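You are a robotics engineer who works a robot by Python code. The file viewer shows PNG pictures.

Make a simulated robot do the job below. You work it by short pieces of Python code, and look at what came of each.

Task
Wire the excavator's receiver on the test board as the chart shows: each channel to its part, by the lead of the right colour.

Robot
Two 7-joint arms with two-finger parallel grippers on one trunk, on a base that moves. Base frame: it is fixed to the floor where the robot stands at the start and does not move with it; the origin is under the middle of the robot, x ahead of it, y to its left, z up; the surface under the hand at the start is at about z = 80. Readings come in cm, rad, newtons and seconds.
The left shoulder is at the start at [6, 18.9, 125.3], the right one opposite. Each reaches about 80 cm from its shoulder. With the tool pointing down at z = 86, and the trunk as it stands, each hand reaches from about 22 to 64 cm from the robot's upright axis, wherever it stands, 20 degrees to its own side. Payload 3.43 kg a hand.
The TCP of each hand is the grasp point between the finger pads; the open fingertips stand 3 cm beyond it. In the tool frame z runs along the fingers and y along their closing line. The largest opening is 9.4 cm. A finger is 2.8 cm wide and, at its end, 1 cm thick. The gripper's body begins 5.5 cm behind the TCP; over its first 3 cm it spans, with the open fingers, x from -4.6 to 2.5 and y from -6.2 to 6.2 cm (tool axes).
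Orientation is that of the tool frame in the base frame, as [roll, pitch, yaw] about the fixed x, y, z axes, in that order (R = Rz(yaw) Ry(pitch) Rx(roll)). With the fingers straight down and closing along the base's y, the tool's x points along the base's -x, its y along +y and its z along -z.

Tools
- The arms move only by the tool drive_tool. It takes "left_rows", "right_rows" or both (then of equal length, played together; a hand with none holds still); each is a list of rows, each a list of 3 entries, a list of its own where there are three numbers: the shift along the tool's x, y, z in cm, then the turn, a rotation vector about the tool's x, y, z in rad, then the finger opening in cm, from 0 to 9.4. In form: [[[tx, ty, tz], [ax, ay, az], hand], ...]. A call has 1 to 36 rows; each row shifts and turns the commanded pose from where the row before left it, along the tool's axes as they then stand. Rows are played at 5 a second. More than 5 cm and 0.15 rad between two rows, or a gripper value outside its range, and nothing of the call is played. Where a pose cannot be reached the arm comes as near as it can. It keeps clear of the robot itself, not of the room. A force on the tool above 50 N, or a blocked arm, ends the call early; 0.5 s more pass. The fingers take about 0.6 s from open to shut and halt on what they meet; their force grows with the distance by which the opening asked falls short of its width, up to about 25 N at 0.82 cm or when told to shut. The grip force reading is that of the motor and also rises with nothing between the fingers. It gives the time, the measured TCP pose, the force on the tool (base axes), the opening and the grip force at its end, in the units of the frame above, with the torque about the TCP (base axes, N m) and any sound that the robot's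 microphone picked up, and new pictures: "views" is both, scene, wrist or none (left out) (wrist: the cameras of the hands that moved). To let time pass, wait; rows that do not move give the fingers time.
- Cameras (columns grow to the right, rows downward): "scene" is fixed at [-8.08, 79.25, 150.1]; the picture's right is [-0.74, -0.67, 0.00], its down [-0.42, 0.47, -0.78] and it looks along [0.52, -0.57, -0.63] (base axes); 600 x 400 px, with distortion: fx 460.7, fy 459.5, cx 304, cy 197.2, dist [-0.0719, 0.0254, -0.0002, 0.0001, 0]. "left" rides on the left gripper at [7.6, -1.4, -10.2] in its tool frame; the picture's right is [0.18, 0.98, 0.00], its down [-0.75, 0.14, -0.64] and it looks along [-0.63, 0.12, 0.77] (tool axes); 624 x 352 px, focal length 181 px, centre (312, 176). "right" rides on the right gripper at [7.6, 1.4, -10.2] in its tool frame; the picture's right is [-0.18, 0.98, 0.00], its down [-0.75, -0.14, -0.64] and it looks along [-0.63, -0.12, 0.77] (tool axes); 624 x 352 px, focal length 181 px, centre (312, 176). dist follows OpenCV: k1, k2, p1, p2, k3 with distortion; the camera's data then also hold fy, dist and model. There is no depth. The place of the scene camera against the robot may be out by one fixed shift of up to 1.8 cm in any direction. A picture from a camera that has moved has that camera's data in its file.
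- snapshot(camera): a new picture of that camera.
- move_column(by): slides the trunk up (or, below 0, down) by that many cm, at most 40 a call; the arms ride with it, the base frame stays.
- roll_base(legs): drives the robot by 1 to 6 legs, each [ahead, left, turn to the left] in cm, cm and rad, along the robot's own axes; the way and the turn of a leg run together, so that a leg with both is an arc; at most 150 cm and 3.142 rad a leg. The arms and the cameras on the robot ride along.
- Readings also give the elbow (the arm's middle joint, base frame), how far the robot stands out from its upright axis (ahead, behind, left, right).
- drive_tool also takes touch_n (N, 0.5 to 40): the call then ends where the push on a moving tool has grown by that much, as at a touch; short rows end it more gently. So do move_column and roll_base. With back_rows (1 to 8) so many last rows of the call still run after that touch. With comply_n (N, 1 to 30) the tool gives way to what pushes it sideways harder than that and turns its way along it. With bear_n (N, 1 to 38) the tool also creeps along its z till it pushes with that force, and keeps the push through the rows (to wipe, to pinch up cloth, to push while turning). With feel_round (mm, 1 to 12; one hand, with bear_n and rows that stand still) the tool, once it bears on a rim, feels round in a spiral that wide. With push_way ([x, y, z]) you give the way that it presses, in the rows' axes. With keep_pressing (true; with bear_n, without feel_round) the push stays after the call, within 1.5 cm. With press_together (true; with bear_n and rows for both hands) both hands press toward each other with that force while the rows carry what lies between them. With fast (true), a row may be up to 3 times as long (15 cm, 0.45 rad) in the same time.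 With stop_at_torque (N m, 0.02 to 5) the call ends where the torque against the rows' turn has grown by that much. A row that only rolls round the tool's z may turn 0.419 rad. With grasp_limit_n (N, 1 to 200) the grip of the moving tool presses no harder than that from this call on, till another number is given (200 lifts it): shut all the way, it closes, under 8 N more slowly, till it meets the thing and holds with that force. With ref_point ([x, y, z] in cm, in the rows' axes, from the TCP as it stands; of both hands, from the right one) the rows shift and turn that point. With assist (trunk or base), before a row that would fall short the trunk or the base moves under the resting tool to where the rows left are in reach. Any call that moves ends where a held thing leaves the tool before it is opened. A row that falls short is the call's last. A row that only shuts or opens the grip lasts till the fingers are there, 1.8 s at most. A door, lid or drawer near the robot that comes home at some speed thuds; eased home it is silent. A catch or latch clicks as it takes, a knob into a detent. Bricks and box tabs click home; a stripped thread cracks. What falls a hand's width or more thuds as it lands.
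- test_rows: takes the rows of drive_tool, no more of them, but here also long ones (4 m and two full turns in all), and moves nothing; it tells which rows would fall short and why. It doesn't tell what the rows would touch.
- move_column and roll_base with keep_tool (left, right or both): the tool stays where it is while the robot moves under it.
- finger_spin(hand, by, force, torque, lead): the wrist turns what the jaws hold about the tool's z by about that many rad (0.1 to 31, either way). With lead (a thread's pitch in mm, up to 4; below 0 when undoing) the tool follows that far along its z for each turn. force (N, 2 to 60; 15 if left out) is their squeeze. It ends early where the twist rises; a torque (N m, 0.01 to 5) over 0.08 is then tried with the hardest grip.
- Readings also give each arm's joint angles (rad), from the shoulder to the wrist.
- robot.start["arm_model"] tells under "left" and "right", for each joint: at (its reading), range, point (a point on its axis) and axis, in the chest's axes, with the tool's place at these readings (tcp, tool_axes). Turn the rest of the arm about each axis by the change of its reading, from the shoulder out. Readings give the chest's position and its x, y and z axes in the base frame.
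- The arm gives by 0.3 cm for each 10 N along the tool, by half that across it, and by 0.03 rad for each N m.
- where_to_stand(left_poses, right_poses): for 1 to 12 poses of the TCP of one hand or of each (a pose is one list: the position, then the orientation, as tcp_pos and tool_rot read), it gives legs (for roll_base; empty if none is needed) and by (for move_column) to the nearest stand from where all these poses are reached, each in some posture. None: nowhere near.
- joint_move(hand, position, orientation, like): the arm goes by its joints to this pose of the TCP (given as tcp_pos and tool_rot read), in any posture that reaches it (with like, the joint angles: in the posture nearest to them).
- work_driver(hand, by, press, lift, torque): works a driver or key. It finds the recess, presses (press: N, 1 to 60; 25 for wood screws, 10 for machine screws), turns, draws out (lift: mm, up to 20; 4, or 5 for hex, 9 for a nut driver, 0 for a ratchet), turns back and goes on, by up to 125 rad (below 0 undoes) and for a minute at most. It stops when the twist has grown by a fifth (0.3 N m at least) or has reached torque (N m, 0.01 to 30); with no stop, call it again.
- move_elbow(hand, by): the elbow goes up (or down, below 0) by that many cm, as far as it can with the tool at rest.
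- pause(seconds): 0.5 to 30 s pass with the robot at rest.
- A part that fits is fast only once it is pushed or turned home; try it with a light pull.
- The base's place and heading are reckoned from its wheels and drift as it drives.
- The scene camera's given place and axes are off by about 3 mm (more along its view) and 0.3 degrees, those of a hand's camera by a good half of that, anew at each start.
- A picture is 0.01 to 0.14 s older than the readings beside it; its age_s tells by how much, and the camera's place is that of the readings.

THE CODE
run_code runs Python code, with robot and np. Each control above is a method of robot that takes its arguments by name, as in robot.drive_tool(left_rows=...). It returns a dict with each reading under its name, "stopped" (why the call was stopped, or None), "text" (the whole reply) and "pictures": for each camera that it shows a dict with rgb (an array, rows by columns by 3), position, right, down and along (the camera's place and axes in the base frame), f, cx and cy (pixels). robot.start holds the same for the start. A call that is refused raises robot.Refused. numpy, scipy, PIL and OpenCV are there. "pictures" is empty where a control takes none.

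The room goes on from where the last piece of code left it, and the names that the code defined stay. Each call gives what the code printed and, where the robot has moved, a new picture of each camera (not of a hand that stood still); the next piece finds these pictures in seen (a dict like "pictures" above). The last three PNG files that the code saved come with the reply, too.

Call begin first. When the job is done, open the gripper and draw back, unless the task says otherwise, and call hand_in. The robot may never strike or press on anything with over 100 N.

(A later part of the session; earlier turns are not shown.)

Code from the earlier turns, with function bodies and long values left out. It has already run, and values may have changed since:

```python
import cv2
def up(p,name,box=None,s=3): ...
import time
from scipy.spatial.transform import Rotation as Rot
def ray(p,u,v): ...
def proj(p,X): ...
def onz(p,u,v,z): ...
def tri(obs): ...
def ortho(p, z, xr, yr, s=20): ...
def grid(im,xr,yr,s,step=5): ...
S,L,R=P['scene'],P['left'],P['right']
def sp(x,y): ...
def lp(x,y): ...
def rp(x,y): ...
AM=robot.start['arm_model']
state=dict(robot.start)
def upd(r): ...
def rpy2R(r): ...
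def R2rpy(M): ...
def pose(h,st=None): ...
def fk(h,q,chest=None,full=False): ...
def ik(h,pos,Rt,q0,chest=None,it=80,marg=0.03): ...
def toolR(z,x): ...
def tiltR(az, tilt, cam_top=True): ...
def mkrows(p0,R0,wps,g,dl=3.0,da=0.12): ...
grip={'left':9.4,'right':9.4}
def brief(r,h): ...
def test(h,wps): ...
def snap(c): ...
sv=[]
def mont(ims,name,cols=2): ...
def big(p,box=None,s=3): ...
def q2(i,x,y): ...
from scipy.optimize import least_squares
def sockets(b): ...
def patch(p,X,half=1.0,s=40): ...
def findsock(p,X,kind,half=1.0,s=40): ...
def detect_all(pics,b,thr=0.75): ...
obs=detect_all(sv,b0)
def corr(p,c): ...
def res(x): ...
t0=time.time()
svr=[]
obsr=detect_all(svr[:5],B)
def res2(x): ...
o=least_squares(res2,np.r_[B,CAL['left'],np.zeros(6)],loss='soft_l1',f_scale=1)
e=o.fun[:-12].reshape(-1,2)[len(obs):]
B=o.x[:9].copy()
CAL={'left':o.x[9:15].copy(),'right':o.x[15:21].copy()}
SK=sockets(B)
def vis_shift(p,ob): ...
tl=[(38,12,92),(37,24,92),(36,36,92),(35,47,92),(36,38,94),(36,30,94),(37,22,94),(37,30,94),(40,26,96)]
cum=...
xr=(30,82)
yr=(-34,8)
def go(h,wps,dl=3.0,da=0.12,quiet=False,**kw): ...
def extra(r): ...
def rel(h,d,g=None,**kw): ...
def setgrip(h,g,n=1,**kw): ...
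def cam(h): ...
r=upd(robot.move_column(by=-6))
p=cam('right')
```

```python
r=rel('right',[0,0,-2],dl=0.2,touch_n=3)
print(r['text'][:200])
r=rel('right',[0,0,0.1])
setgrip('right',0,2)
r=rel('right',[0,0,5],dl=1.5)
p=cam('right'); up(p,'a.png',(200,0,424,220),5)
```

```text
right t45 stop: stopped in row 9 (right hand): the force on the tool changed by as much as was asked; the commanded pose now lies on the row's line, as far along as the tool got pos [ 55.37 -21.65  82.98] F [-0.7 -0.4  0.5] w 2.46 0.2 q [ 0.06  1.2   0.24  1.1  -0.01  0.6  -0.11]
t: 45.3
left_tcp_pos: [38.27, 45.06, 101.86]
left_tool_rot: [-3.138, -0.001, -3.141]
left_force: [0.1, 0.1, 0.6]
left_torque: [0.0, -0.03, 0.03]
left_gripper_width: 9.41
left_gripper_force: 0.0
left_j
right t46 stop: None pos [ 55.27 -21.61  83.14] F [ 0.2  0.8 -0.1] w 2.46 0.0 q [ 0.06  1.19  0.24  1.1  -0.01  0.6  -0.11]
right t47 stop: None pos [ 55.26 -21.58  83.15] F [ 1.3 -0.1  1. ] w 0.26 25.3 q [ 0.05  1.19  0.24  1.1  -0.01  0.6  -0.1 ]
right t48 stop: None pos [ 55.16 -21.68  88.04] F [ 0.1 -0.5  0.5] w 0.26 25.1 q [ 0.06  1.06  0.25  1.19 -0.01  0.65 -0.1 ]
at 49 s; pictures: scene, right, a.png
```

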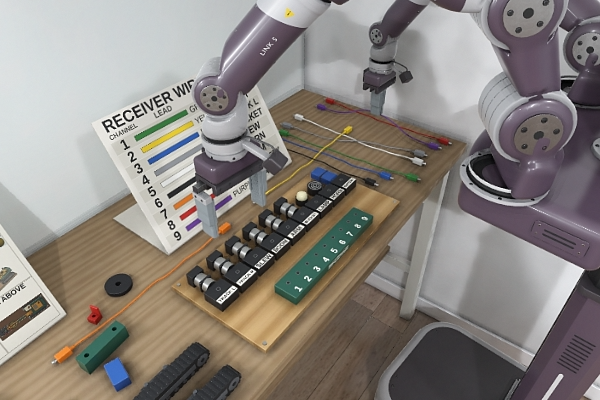

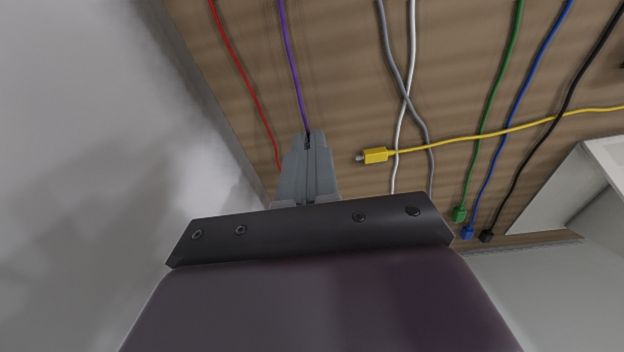

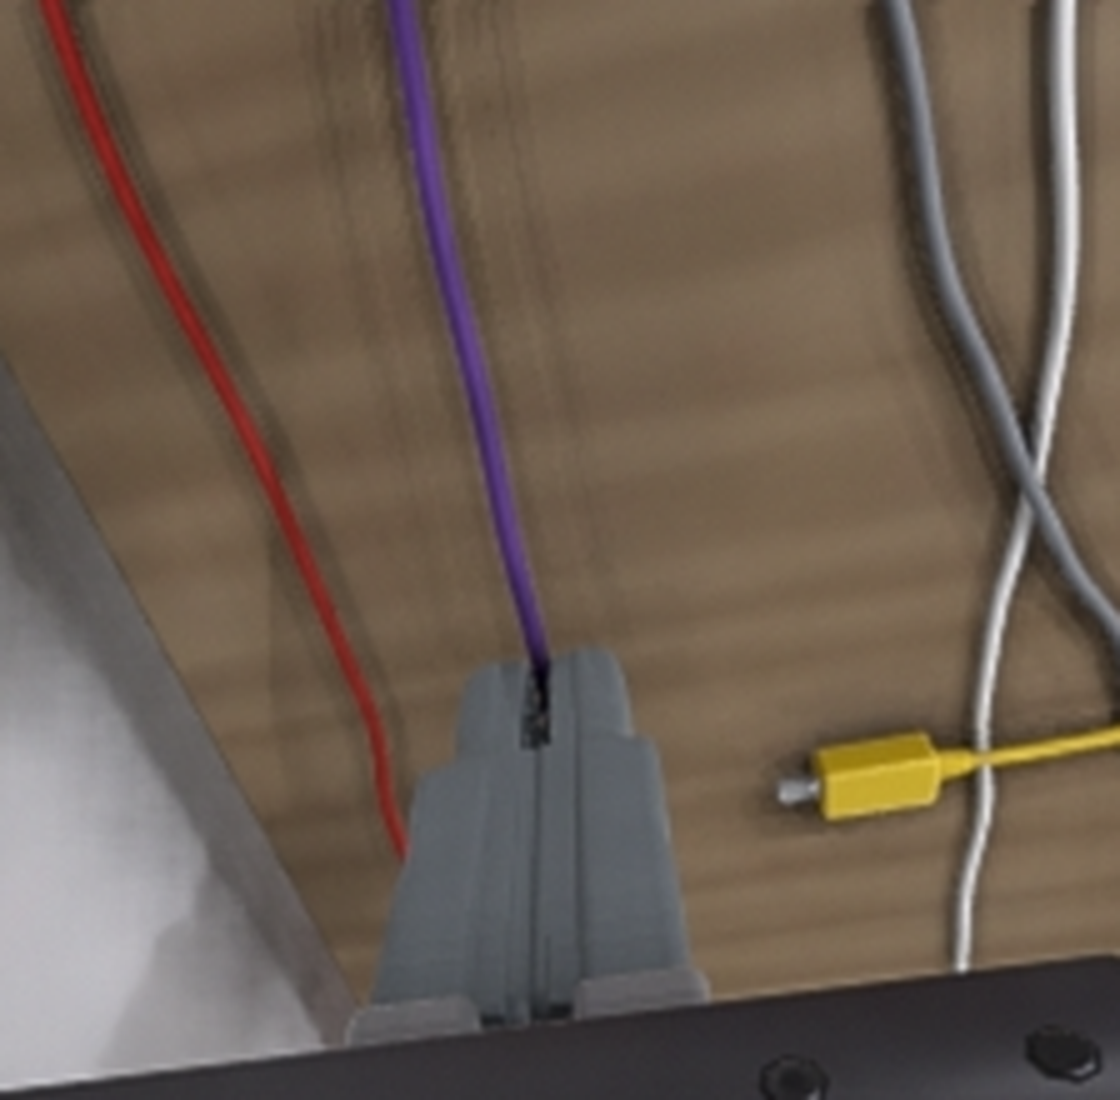

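```python
go('right',[([55.2,-20,100],tiltR(3,0,False)),([52,-16,111],tiltR(3,0,False))],dl=1.5)
upd(robot.pause(seconds=2))
s=cam('scene'); up(s,'a.png',(260,0,500,200),6)
```

```text
right t54 stop: None pos [ 52.47 -16.61 109.66] F [-0.8 -0.6 -1. ] w 0.23 24.7 q [-0.05  0.58  0.16  1.44  0.    0.96 -0.  ]
  ERR [-0.47  0.61  1.34] 0.002 ['right hand out of reach, approached as far as the arm can: row 18 (row 18: joint 6 at its end (1 is at the shoulder); short by 1.4 cm and 0.0 rad)', "right joints allow a turn about the tool's z of: [2.967, -2.967]"]
   >> ['right hand out of reach, approached as far as the arm can: row 18 (row 18: joint 6 at its end (1 is at the shoulder); short by 1.4 cm and 0.0 rad)']
at 57 s; pictures: scene, right, a.png
```

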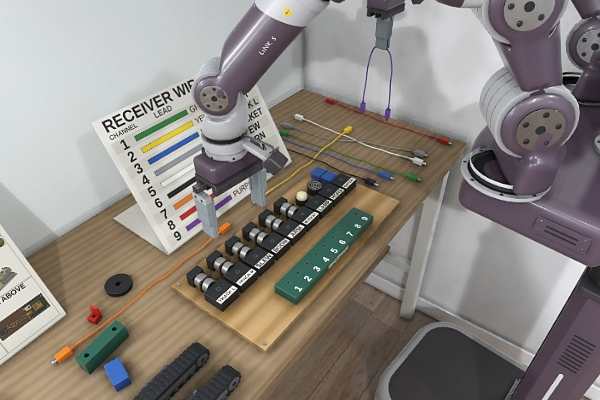

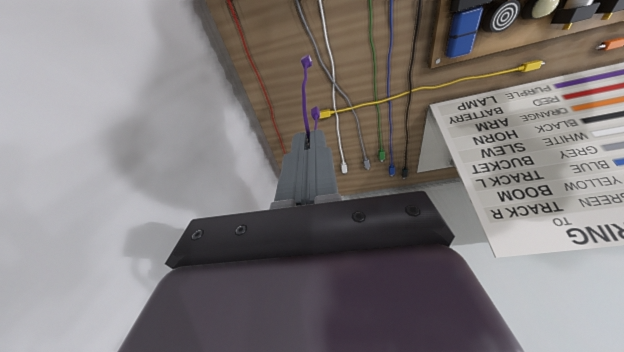

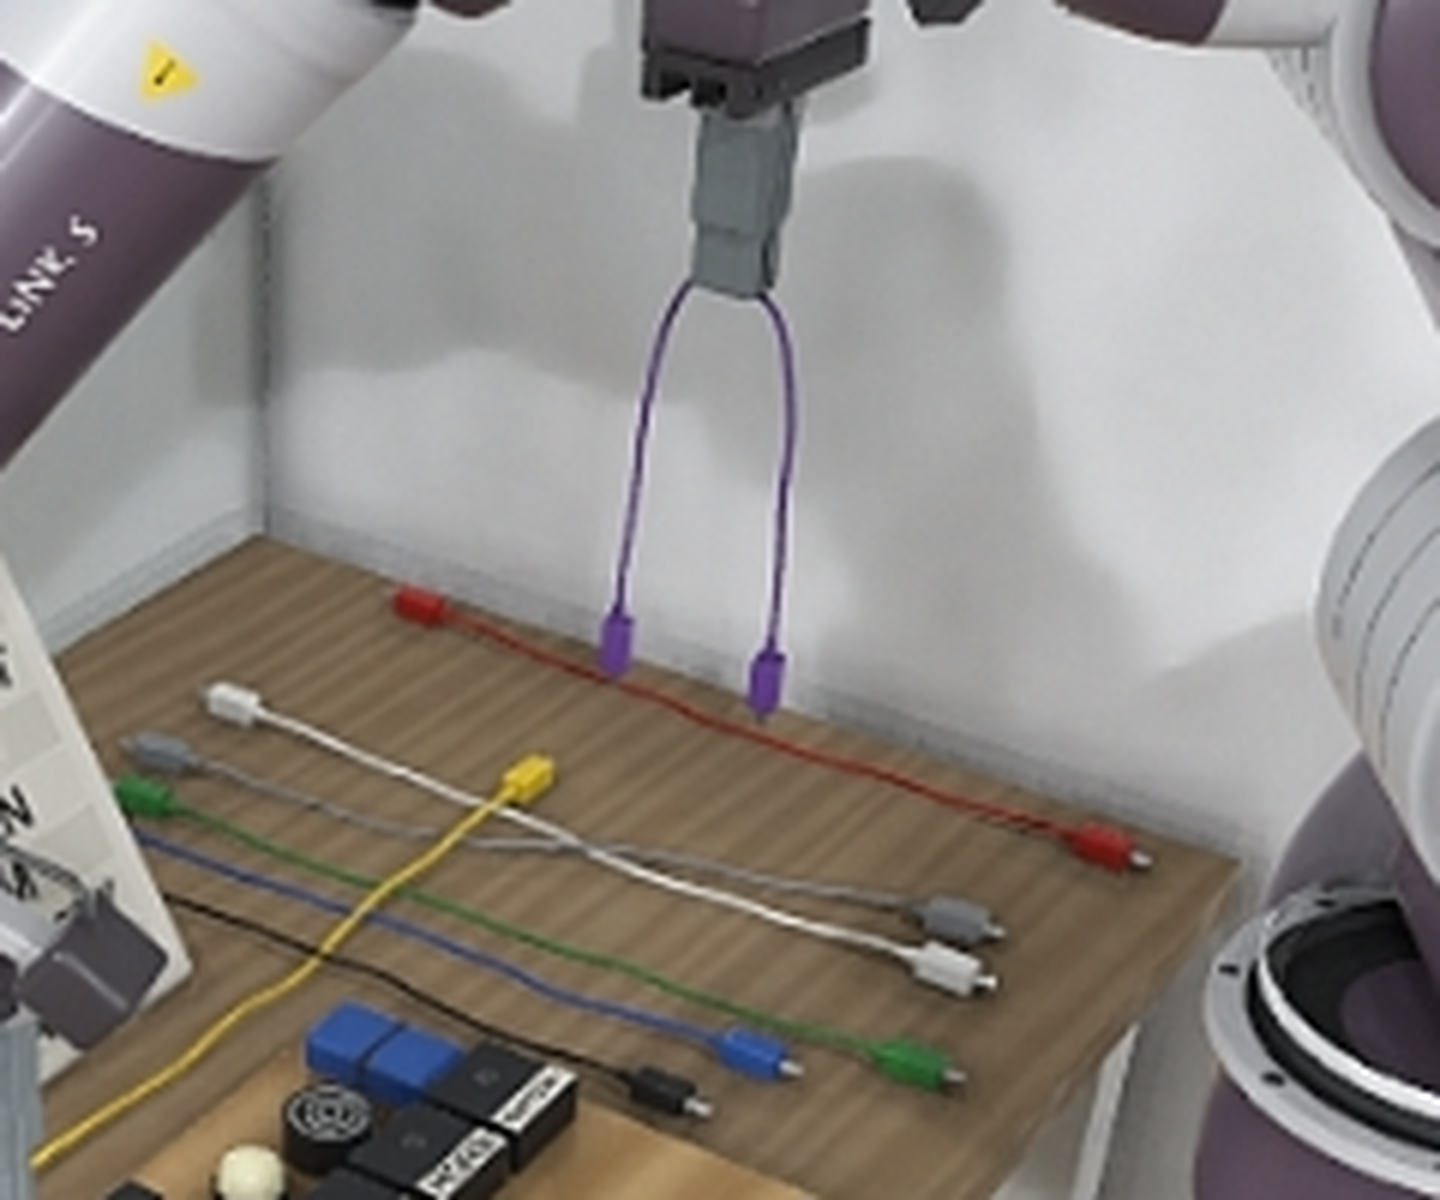

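```python
rng=np.random.default_rng(0)
def iks(h,pos,Rt,chest=None,n=14):
    rg=np.array(AM[h]['range']); out=[]
    for k in range(n):
        q0=np.array([rng.uniform(-1,1),rng.uniform(0,1),rng.uniform(0.2,1),rng.uniform(1,2),rng.uniform(-2.5,2.5),rng.uniform(-1.5,0.8),rng.uniform(-2.5,2.5)])
        q,e=ik(h,np.array(pos,float),Rt,q0,chest)
        if e<3e-3 and not any(np.abs(q[4:]-a[4:]).max()<0.7 for a in out): out.append(q)
    return out
for ch in (125,):
  for az in (-84,-60):
    Rt=tiltR(az,35,False)
    for i in (8,4,0,17,13,9):
        pos=SK[i]+[0,0,1]-3*Rt[:,2]
        print(ch,az,i,[list(np.round(q,2)) for q in iks('left',pos,Rt,[0.1,0,ch])])
print(state['left_joint angles'])
```

```text
125 -84 8 [[np.float64(0.39), np.float64(0.44), np.float64(1.61), np.float64(0.87), np.float64(1.02), np.float64(0.7), np.float64(-2.81)], [np.float64(0.39), np.float64(1.23), np.float64(0.11), np.float64(2.02), np.float64(-1.52), np.float64(-0.58), np.float64(-0.4)], [np.float64(0.39), np.float64(1.39), np.float64(-0.2), np.float64(2.19), np.float64(1.64), np.float64(0.59), np.float64(2.71)]]
125 -84 4 [[np.float64(0.73), np.float64(0.83), np.float64(0.89), np.float64(1.28), np.float64(0.81), np.float64(0.7), np.float64(-2.97)], [np.float64(0.73), np.float64(1.18), np.float64(0.21), np.float64(1.77), np.float64(-2.18), np.float64(-0.6), np.float64(-0.02)]]
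125 -84 0 [[np.float64(0.97), np.float64(1.21), np.float64(0.28), np.float64(1.35), np.float64(-2.62), np.float64(-0.85), np.float64(0.25)], [np.float64(0.97), np.float64(1.08), np.float64(0.58), np.float64(1.12), np.float64(0.5), np.float64(0.91), np.float64(-2.85)]]
125 -84 17 [[np.float64(0.08), np.float64(0.67), np.float64(1.53), np.float64(0.43), np.float64(0.97), np.float64(0.76), np.float64(-2.36)], [np.float64(0.08), np.float64(1.41), np.float64(-0.21), np.float64(1.88), np.float64(-1.64), np.float64(-0.61), np.float64(0.11)]]
125 -84 13 [[np.float64(0.6), np.float64(1.25), np.float64(0.2), np.float64(1.42), np.float64(-2.34), np.float64(-0.77), np.float64(0.35)], [np.float64(0.6), np.float64(0.92), np.float64(1.02), np.float64(0.72), np.float64(0.68), np.float64(0.93), np.float64(-2.6)]]
125 -84 9 [[np.float64(0.94), np.float64(1.76), np.float64(0.01), np.float64(0.38), np.float64(-2.74), np.float64(-1.48), np.float64(0.6)]]
125 -60 8 [[np.float64(0.4), np.float64(0.91), np.float64(0.73), np.float64(1.82), np.float64(2.08), np.float64(0.71), np.float64(2.65)], [np.float64(0.4), np.float64(0.78), np.float64(0.94), np.float64(1.67), np.float64(-1.13), np.float64(-0.68), np.float64(-0.4)]]
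125 -60 4 [[np.float64(0.81), np.float64(0.82), np.float64(0.86), np.float64(1.52), np.float64(-1.78), np.float64(-0.6), np.float64(-0.1)], [np.float64(0.81), np.float64(0.49), np.float64(1.51), np.float64(0.96), np.float64(1.05), np.float64(0.68), np.float64(-2.86)], [np.float64(0.81), np.float64(0.9), np.float64(0.72), np.float64(1.62), np.float64(1.42), np.float64(0.59), np.float64(2.97)]]
125 -60 0 [[np.float64(1.06), np.float64(0.78), np.float64(1.17), np.float64(0.82), np.float64(-2.43), np.float64(-0.86), np.float64(0.43)], [np.float64(1.06), np.float64(0.75), np.float64(1.27), np.float64(0.7), np.float64(0.69), np.float64(0.89), np.float64(-2.67)]]
125 -60 17 [[np.float64(0.04), np.float64(0.49), np.float64(1.62), np.float64(0.7), np.float64(1.54), np.float64(0.53), np.float64(-2.54)], [np.float64(0.04), np.float64(0.77), np.float64(0.98), np.float64(1.32), np.float64(-1.18), np.float64(-0.58), np.float64(0.11)], [np.float64(0.04), np.float64(1.22), np.float64(0.12), np.float64(1.92), np.float64(2.19), np.float64(0.67), np.float64(2.97)]]
125 -60 13 [[np.float64(0.64), np.float64(0.97), np.float64(0.67), np.float64(1.34), np.float64(1.23), np.float64(0.65), np.float64(-2.87)], [np.float64(0.64), np.float64(1.3), np.float64(0.0), np.float64(1.78), np.float64(-1.77), np.float64(-0.62), np.float64(0.1)]]
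125 -60 9 [[np.float64(1.01), np.float64(1.51), np.float64(0.01), np.float64(0.99), np.float64(-2.51), np.float64(-1.04), np.float64(0.65)]]
[0.682, 0.361, 0.663, 1.398, 0.005, 0.721, -0.686]
at 57 s; pictures: none, as the robot has not moved
```

```python
r=upd(robot.move_column(by=10)); brief(r,'right'); brief(r,'left')
RI=tiltR(-84,35,False)
posL=np.array([36,30,98.])
qL,e=ik('left',posL,RI,[0.7,1.1,0.3,1.6,-2.1,-0.6,0]); print(qL,e)
q0=np.array(state['left_joint angles'])
for s_ in np.linspace(0,1,6):
    p_,R_,pts,_=fk('left',q0+(qL-q0)*s_,full=True); print(p_+3*R_[:,2],pts[5],p_+R_@[7.6,0,-10.2])
r=upd(robot.joint_move(hand='left',position=list(posL),orientation=list(R2rpy(RI)),like=list(qL))); brief(r,'left'); extra(r)
go('right',[([41,6,113],tiltR(6,0,False))],dl=1.2)
upd(robot.pause(seconds=3))
pl=cam('left'); pr=cam('right'); s=cam('scene')
up(pl,'a.png',(100,0,524,240),3.5); up(s,'b.png',(180,0,480,260),4)
```

```text
right t63 stop: None pos [ 52.46 -16.5  119.58] F [-0.4  0.7  0. ] w 0.23 25.2 q [-0.05  0.59  0.16  1.43  0.    0.96 -0.  ]
left t63 stop: None pos [ 38.37  44.96 111.73] F [ 0.2 -1.2  0.7] w 9.41 0.1 q [ 0.68  0.36  0.66  1.4   0.01  0.72 -0.69]
[ 0.67  0.98  0.26  1.77 -2.29 -0.7   0.18] 0.00032048203430087114
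[ 38.41  44.95 108.76] [ 38.38  45.03 132.26] [ 30.79  45.   121.95]
[ 39.18  51.15 105.97] [ 38.24  44.82 128.58] [ 31.24  49.29 118.84]
[ 42.97  52.16 103.4 ] [ 37.8   44.38 124.96] [ 33.57  51.73 115.37]
[45.96 47.01 99.92] [ 37.07  43.7  121.42] [ 36.33  51.08 110.99]
[44.18 37.63 96.59] [ 36.05  42.8  118.02] [ 37.28  47.31 106.11]
[36.18 28.29 95.55] [ 34.77  41.69 114.8 ] [ 34.74  42.01 102.  ]
left t67 stop: None pos [35.86 30.11 98.05] F [0.2 0.1 0.1] w 9.41 0.2 q [ 0.67  0.99  0.24  1.77 -2.28 -0.69  0.17]
right t72 stop: None pos [ 41.14   6.06 113.11] F [-0.1  1.   1.1] w 0.23 25.2 q [-0.62  0.52  0.37  1.54 -0.01  0.71  0.52]
at 76 s; pictures: scene, right, left, a.png, b.png
```

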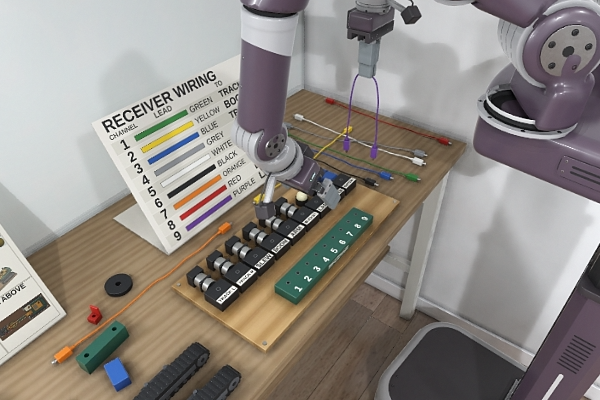

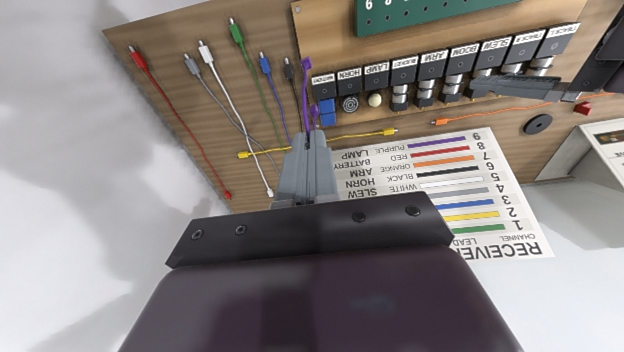

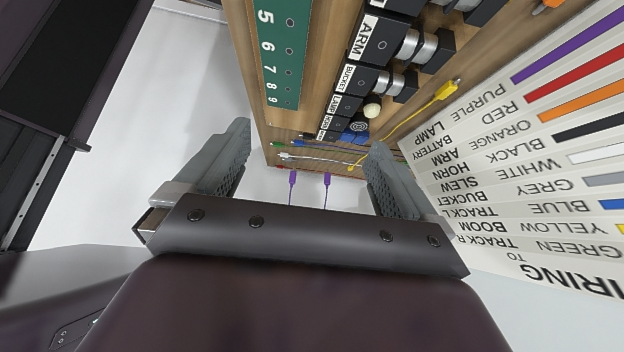

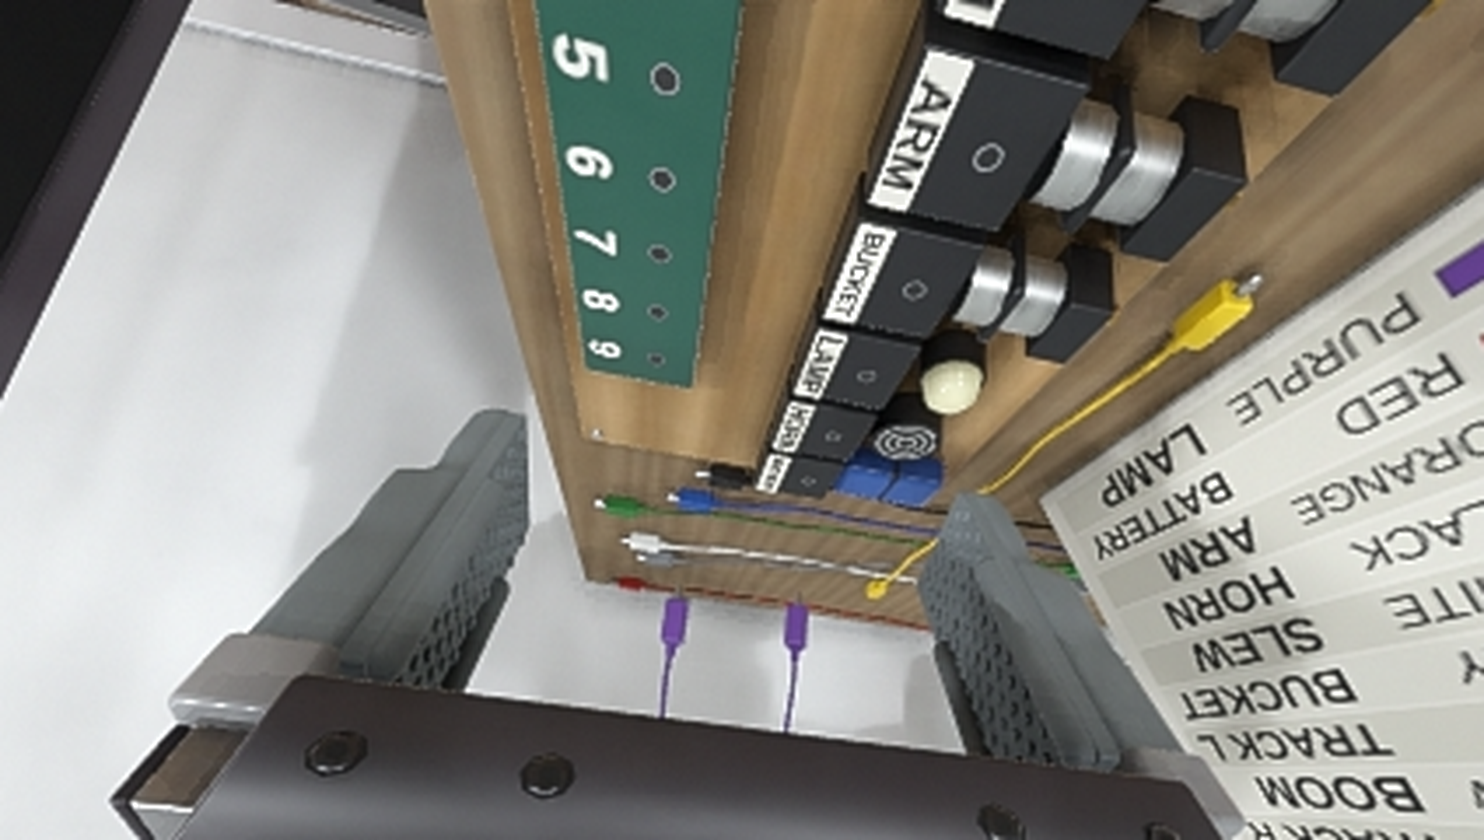

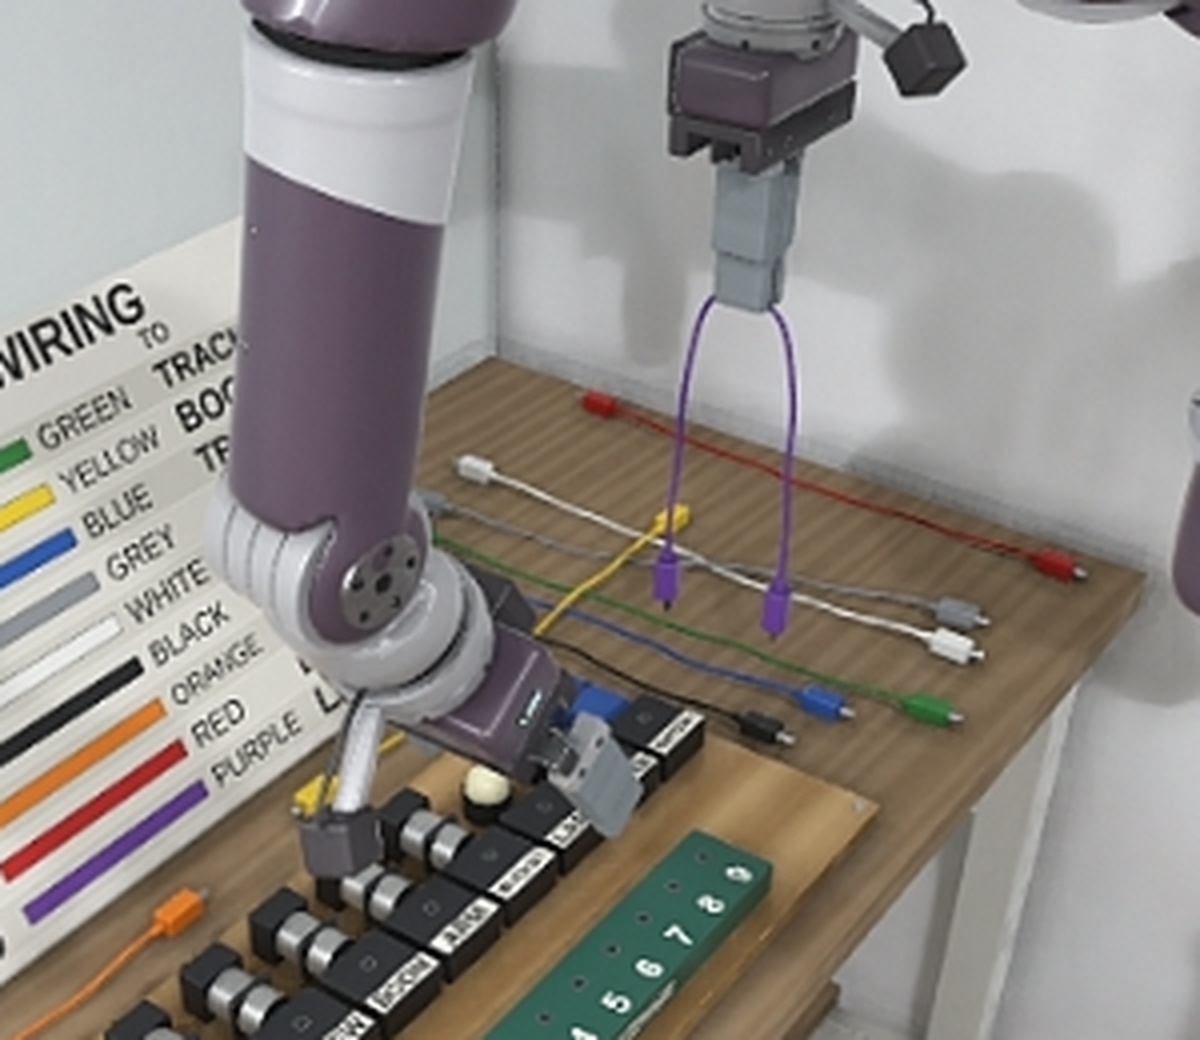

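```python
sp_obs=[(8,sp(1103,609)),(7,sp(1079,636)),(6,sp(1053,663)),(5,sp(1026,691)),(4,sp(996,720)),(3,sp(966,750)),(2,sp(935,782)),(1,sp(902,815)),(0,sp(869,849)),(17,sp(1053,489)),(16,sp(1011,527)),(15,sp(966,566)),(14,sp(919,608)),(13,sp(867,655)),(12,sp(812,702)),(11,sp(754,755)),(10,sp(691,811)),(9,sp(624,871))]
def resS(c):
    q=corr(S,c); return np.r_[np.concatenate([proj(q,SK[i])-o_[1:] for i,o_ in sp_obs]),c[:3]/1.2*0.2,c[3:]/0.005*0.2]
oS=least_squares(resS,np.zeros(6)); print(oS.x,np.std(oS.fun)); CAL['scene']=oS.x
s=corr(s,CAL['scene'])
def px(p,box,sc):
    return lambda x,y:(p,box[0]+(x+.5)/sc-.5,box[1]+(y+.5)/sc-.5)
a=px(pl,(100,0),3.5); b=px(s,(180,0),4)
print(tri([a(675,621),b(775,607),(pr,307,63)]))
print(tri([a(675,621),b(775,607)]))
print(tri([a(796,626),b(665,577)]))
```

```text
[-0.42  1.49  0.03  0.    0.01 -0.  ] 0.14859634555999313
(array([37.71,  5.5 , 92.5 ]), [array([-0.2,  0.1]), array([0. , 0.2]), array([-0. ,  0.4])])
(array([37.77,  5.38, 92.44]), [array([0.1, 0.1]), array([0.1, 0.1])])
(array([45.01,  6.03, 91.65]), [array([-0., -0.]), array([ 0., -0.])])
at 76 s; pictures: none, as the robot has not moved
```

```python
TI=35.
def axes(az):
    a=np.radians(az); return np.array([np.cos(a),np.sin(a),0])
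DN=np.array([0,0,-1.])
def tcp_for_plug(c,az=-84,f=1.2,D=2.45): return np.array(c)-axes(az)*f-DN*D
c=np.array([37.71,5.5,92.5])
go('left',[(tcp_for_plug(c)-axes(-84)*4,RI,4.0)],dl=2)
pl=cam('left'); pr=cam('right'); s=cam('scene')
def crop_at(p,X,half,sc,marks=()):
    u,v=proj(p,X); u0,v0=int(round(u))-half,int(round(v))-half
    im=big(p,(u0,v0,u0+2*half,v0+2*half),sc)
    for M in marks:
        a,b=(proj(p,M)-[u0,v0]+.5)*sc-.5; cv2.circle(im,(int(round(a)),int(round(b))),2,(255,0,0),-1)
    return im,px(p,(u0,v0),sc)
ims=[crop_at(p,c,h_,s_,[c]) for p,h_,s_ in((pl,40,7),(pr,20,14),(s,20,14))]
mont([i[0] for i in ims],'a.png',3)
```

```text
left t84 stop: None pos [37.64 10.39 94.77] F [0.6 0.1 0.5] w 3.96 0.0 q [ 0.11  0.93  0.5   1.79 -1.47 -0.62 -0.13]
at 84 s; pictures: scene, left, a.png
```

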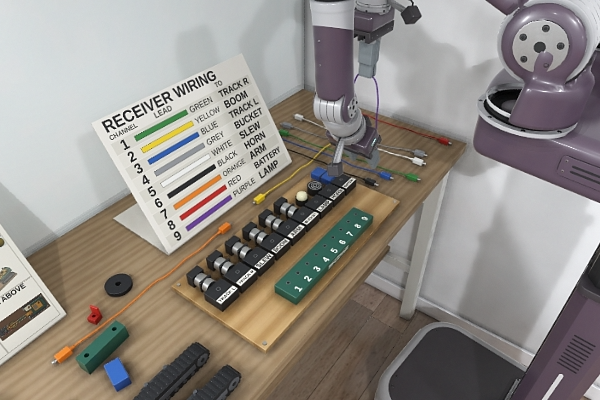

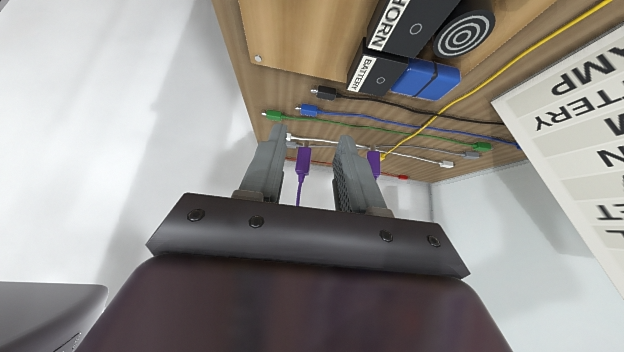

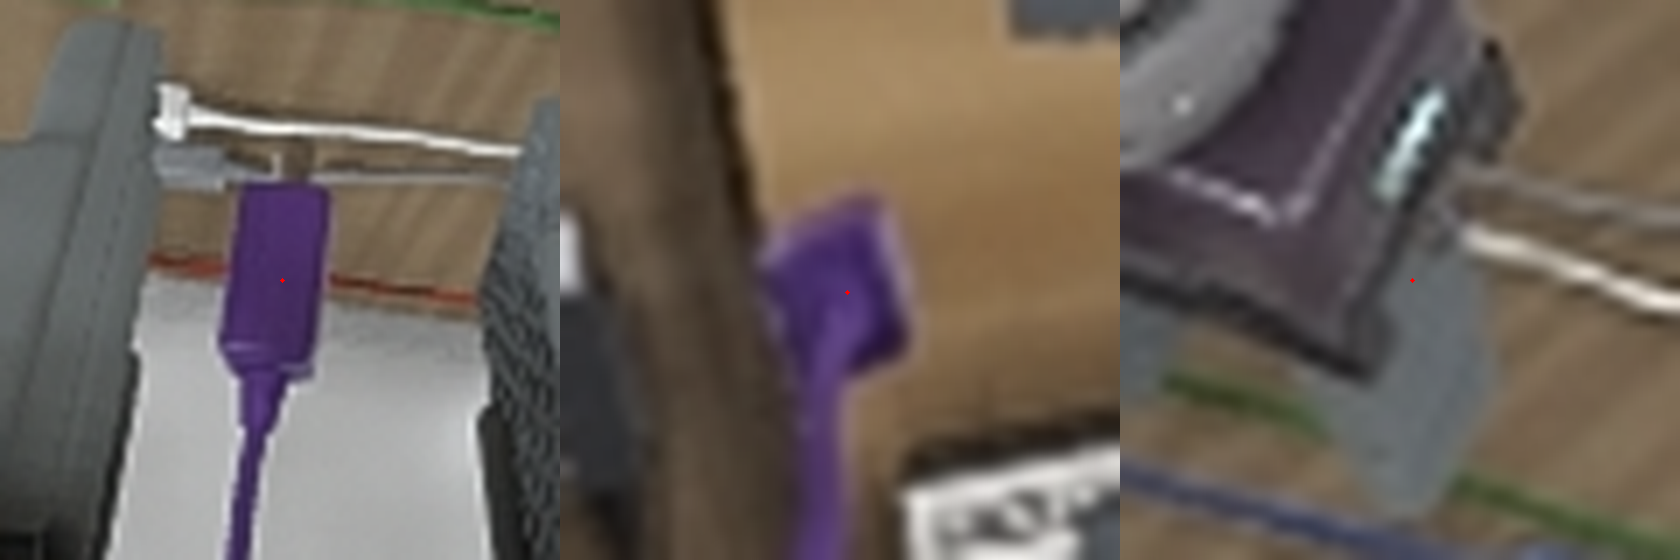

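```python
PW,PLn=1.2,2.5
def plugR(psi,tx,ty):   # columns: face axes, axis z pointing to cable; psi deg about vertical; lean (rad) about x,y
    return Rot.from_rotvec([tx,ty,0]).as_matrix()@Rot.from_rotvec([0,0,np.radians(psi)]).as_matrix()
CORN=np.array([[a,b,c_] for c_ in(-1,1) for a,b in((-1,-1),(1,-1),(1,1),(-1,1))])*[PW/2,PW/2,PLn/2]
EDG=[(0,1),(1,2),(2,3),(3,0),(4,5),(5,6),(6,7),(7,4),(0,4),(1,5),(2,6),(3,7)]
def overlay(p,c,M,half,sc,col=(0,255,0),marks=()):
    u,v=proj(p,c); u0,v0=int(round(u))-half,int(round(v))-half
    im=big(p,(u0,v0,u0+2*half,v0+2*half),sc)
    f=lambda X: tuple(int(round(t)) for t in (proj(p,X)-[u0,v0]+.5)*sc-.5)
    W=c+CORN@M.T
    for i,j in EDG: cv2.line(im,f(W[i]),f(W[j]),col,1)
    cv2.circle(im,f(c-M[:,2]*2.25),3,(255,0,0),1); cv2.circle(im,f(c+M[:,2]*2.0),3,(255,0,0),1)
    for m in marks: cv2.circle(im,f(m),2,(0,255,255),-1)
    return im,px(p,(u0,v0),sc)
def poly_sd(pts,hull):
    # signed distance (approx, >0 outside) to convex hull
    a=hull; b=np.roll(hull,-1,0); e=b-a; n=np.stack([e[:,1],-e[:,0]],1); n/=np.linalg.norm(n,axis=1)[:,None]+1e-9
    if ((hull.mean(0)-a)*n).sum(1).mean()>0: n=-n
    return (pts@n.T-(a*n).sum(1)).max(1)
def hull2(P2): return P2[cv2.convexHull(P2.astype(np.float32),returnPoints=False).ravel()]
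ang=np.linspace(0,2*np.pi,10,endpoint=False)
REL=np.r_[np.c_[.33*np.cos(ang),.33*np.sin(ang),np.full(10,1.25)],np.c_[.19*np.cos(ang),.19*np.sin(ang),np.full(10,2.15)]]
CAB=np.r_[np.c_[.17*np.cos(ang),.17*np.sin(ang),np.full(10,2.0)],np.c_[.17*np.cos(ang),.17*np.sin(ang),np.full(10,5)]]
def sil(p,c,M,pts):
    return np.minimum(np.minimum(poly_sd(pts,hull2(proj(p,c+CORN@M.T))),poly_sd(pts,hull2(proj(p,c+REL@M.T)))),poly_sd(pts,hull2(proj(p,c+CAB@M.T))))
def feat(rgb):
    lab=cv2.cvtColor(rgb,cv2.COLOR_RGB2LAB).astype(float); return lab*[0.35,1,1]
def fitplug(pics,c,prm,iters=3,lean_sd=0.15,pos_sd=1.0,band=5):
    x=np.r_[c,prm].astype(float); x0=x.copy()
    for it in range(iters):
        data=[]
        M=plugR(*x[3:])
        for p in pics:
            P2=proj(p,x[:3]+CORN@M.T); lo=np.maximum(np.floor(P2.min(0))-band-2,0).astype(int); hi=np.minimum(np.ceil(P2.max(0))+band+2,[p['rgb'].shape[1]-1,p['rgb'].shape[0]-1]).astype(int)
            U,V=np.meshgrid(np.arange(lo[0],hi[0]+1),np.arange(lo[1],hi[1]+1)); pts=np.c_[U.ravel(),V.ravel()].astype(float)
            F=feat(p['rgb'])[V.ravel(),U.ravel()]; sd=sil(p,x[:3],M,pts)
            fi=F[sd<-1.2]; bo=F[sd>2.0]
            if len(fi)<3: fi=F[sd<-0.5]
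            df=np.sort(np.linalg.norm(F[:,None]-fi[None],axis=2),1)[:,min(len(fi)-1,max(1,len(fi)//6))]
            db=np.sort(np.linalg.norm(F[:,None]-bo[None],axis=2),1)[:,max(1,len(bo)//25)]
            al=np.clip((db/(db+df+1e-6)-0.15)/0.7,0,1); m=sd<band
            data.append((p,pts[m],al[m]))
        def f(x):
            M=plugR(*x[3:])
            return np.concatenate([1/(1+np.exp(np.clip(sil(p,x[:3],M,pts)/0.45,-30,30)))-al for p,pts,al in data]+[(x[:3]-x0[:3])/pos_sd*0.5,(x[4:]-x0[4:])/lean_sd*0.5,[(x[3]-x0[3])/60]])
        o_=least_squares(f,x,x_scale=[.1,.1,.1,5,.03,.03],diff_step=None,loss='soft_l1',f_scale=0.5,max_nfev=30); x=o_.x
    return x,o_.cost
for psi in (0,20,-20):
    x,cst=fitplug([pl,pr],c,[psi,0,0]); print(x[:4],np.degrees(x[4:]),cst)
mont([overlay(p,x[:3],plugR(*x[3:]),h_,s_)[0] for p,h_,s_ in((pl,28,10),(pr,14,20))],'a.png',2)
```

```text
[37.62  5.37 92.49  5.39] [-0.29  0.9 ] 10.744445838839876
[37.66  5.36 92.48 14.08] [-0.94 -0.27] 9.401542645608636
[37.62  5.37 92.49  5.36] [-0.3  0.9] 10.817957545403209
at 84 s; pictures: a.png
```

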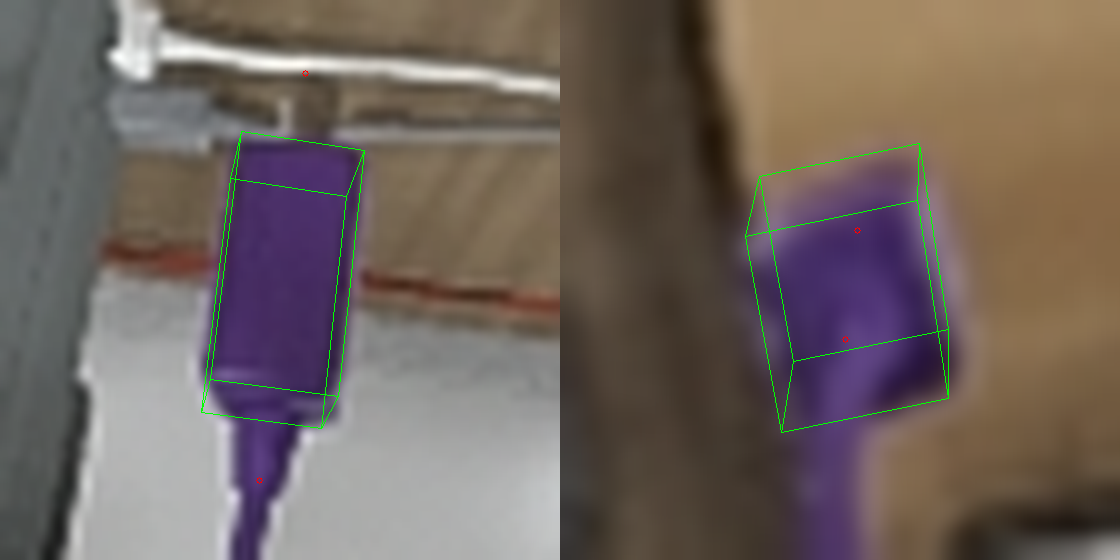

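```python
x,cst=fitplug([pl,pr],x[:3],[25,0,0]); print(x[:4],np.degrees(x[4:]),cst)
c=x[:3]
go('left',[(tcp_for_plug(c),RI,3.0)],dl=1)
d=tcp_for_plug(c)-pose('left')[0]; print(d)
if np.linalg.norm(d)>0.2: rel('left',d*0.8)
pl0=cam('left')
setgrip('left',1.9); setgrip('left',0,2)
pl=cam('left'); pr=cam('right')
mont([crop_at(p,c,h_,s_,[c])[0] for p,h_,s_ in((pl0,40,7),(pl,40,7),(pr,20,14))],'a.png',3)
```

```text
[37.66  5.37 92.48 13.91] [-0.45 -0.02] 9.467632173424317
left t85 stop: None pos [37.3   6.57 95.09] F [ 0.9 -0.3  0.2] w 2.98 0.1 q [-0.02  0.9   0.54  1.79 -1.31 -0.62 -0.15]
[ 0.23 -0.01 -0.16]
left t86 stop: None pos [37.56  6.77 94.95] F [-0.3  1.   0.7] w 2.98 0.0 q [-0.02  0.91  0.53  1.78 -1.32 -0.62 -0.14]
left t87 stop: None pos [37.57  6.77 94.98] F [ 0.1  1.1 -0.3] w 1.88 0.0 q [-0.02  0.91  0.53  1.78 -1.33 -0.62 -0.14]
left t88 stop: None pos [37.6   6.77 94.9 ] F [ 0.4  0.4 -0.5] w 1.19 25.0 q [-0.02  0.91  0.53  1.78 -1.33 -0.62 -0.13]
at 88 s; pictures: scene, left, a.png
```

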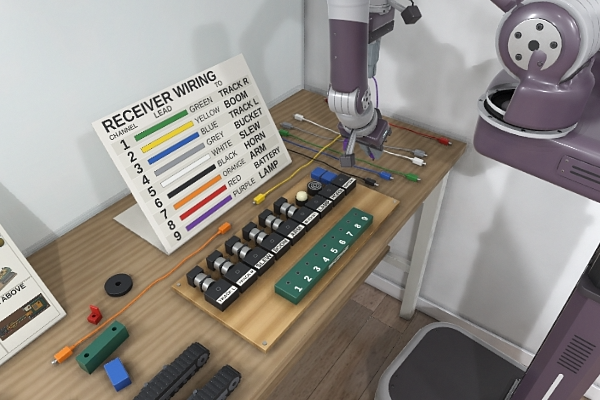

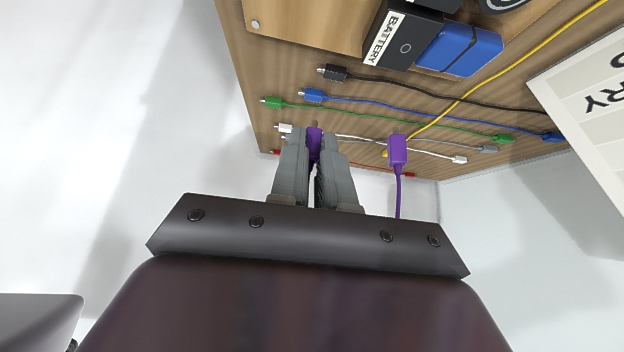

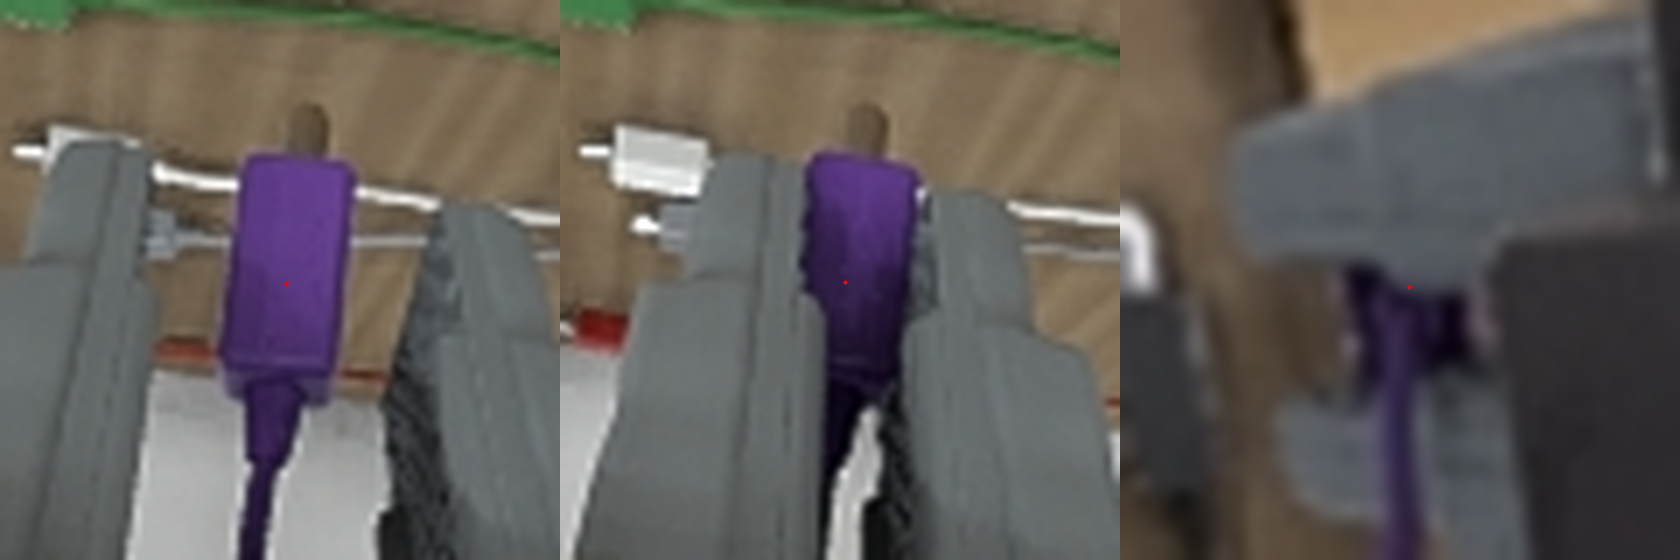

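```python
pL,RL=pose('left')
a=crop_at(pl,c,40,7)[1]
tipw=c+DN*2.25
print('tip px',a(869-560,102)[1:],proj(pl,tipw),'tool',RL.T@(tipw-pL))
for az,t in((6,45),(25,45),(40,45),(25,55)):
    Rh=tiltR(az,t,False); print(az,t,iks('right',np.array([34,11,101])-3*Rh[:,2],Rh,n=4))
    test('right',[(np.array([34,11,101])-3*Rh[:,2],Rh)])
```

```text
tip px (314.7142857142857, 119.14285714285714) [314.23 119.66] tool [ 1.53 -0.1   4.63]
6 45 [array([-1.18,  0.36,  1.12,  1.48,  1.27, -0.71, -0.26]), array([-1.18,  0.11,  1.54,  1.12, -1.67,  0.68,  2.61])]
right hand would fall short: row 1 (row 1: the arm would meet the robot's body; short by 1.7 cm and 0.087 rad; the last pose is in reach with the trunk moved by -10.0 cm; with assist the robot looks for a place from which the rows are in reach)
25 45 [array([-1.05,  0.12,  1.4 ,  1.44,  0.75, -0.65, -0.17])]
right hand would fall short: row 1 (row 1: the arm would meet the robot's body; short by 0.8 cm and 0.052 rad; the last pose is in reach with the trunk moved by -5.0 cm; with assist the robot looks for a place from which the rows are in reach)
40 45 [array([-0.9 ,  0.45,  0.91,  1.87,  0.18, -0.87,  0.02])]
right hand would fall short: row 1 (row 1: joint 3 at its end (1 is at the shoulder); short by 4.4 cm and 0.314 rad; another posture of the arm reaches the last pose; with assist the robot looks for a place from which the rows are in reach)
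25 55 [array([-1.12,  0.46,  1.09,  1.68,  0.65, -1.03,  0.07])]
right hand would fall short: row 1 (row 1: the arm would meet the robot's body; short by 2.6 cm and 0.175 rad; the last pose is in reach with the trunk moved by -10.0 cm; with assist the robot looks for a place from which the rows are in reach)
at 88 s; pictures: scene
```

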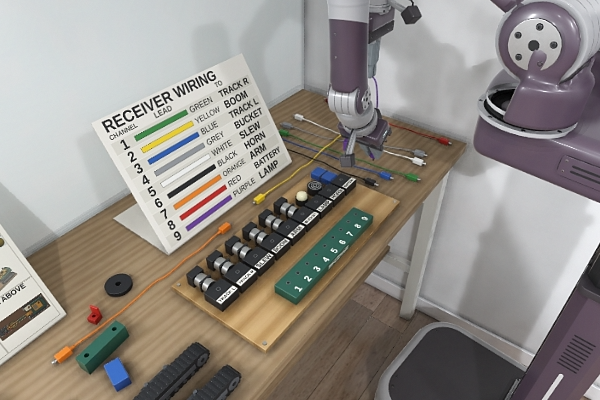

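```python
def rows_n(p0,R0,p1,R1,n,g):
    rv=Rot.from_matrix(R0.T@R1).as_rotvec(); Rc=R0.copy(); rows=[]
    for i in range(n):
        rows.append([list(map(float,Rc.T@(np.array(p1)-p0)/n)),list(map(float,rv/n)),float(g)]); Rc=Rc@Rot.from_rotvec(rv/n).as_matrix()
    return rows
def go2(wps,dl=1.5,da=0.08,dry=False,**kw):
    (pl_,Rl),(pr_,Rr)=pose('left'),pose('right'); LR=[];RR=[]
    for wl,wr in wps:
        wl=wl or (pl_,Rl); wr=wr or (pr_,Rr)
        n=int(np.ceil(max(1,np.linalg.norm(wl[0]-pl_)/dl,np.linalg.norm(wr[0]-pr_)/dl,Rot.from_matrix(Rl.T@wl[1]).magnitude()/da,Rot.from_matrix(Rr.T@wr[1]).magnitude()/da)))
        LR+=rows_n(pl_,Rl,wl[0],wl[1],n,grip['left']); RR+=rows_n(pr_,Rr,wr[0],wr[1],n,grip['right'])
        pl_,Rl,pr_,Rr=np.array(wl[0],float),wl[1],np.array(wr[0],float),wr[1]
    if dry:
        t=robot.test_rows(left_rows=LR[:36],right_rows=RR[:36])['text']; print(len(LR),t); return t.startswith('every')
    while LR:
        r=upd(robot.drive_tool(left_rows=LR[:36],right_rows=RR[:36],**kw)); LR,RR=LR[36:],RR[36:]
        if r['stopped']: break
    brief(r,'left'); brief(r,'right'); extra(r); return r
RH=tiltR(6,0,False)
TIP=np.array([1.53,-0.06,4.66])
w=[(([40,-7,95],RI),([45,-10,112],RH)),(([43,-9,95],RI),([52,-19,105],RH)),(([43,-9,94],RI),([52,-19.5,103],RH)),(([37,-6,91],RI),([42,-20,90],RH))]
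if go2(w,dry=True): go2(w)
pr=cam('right'); s=cam('scene'); up(s,'a.png',(260,20,500,220),5)
```

```text
33 every row is in reach
left t96 stop: None pos [36.83 -6.13 90.86] F [-0.1 -0.1  0.8] w 1.19 25.1 q [-0.42  1.07  0.54  1.56 -1.01 -0.62 -0.04]
right t96 stop: None pos [ 42.06 -20.02  89.57] F [-0.5  0.   0.2] w 0.26 24.9 q [ 0.03  0.97  0.62  1.43  0.03  0.13 -0.17]
at 96 s; pictures: scene, right, left, a.png
```

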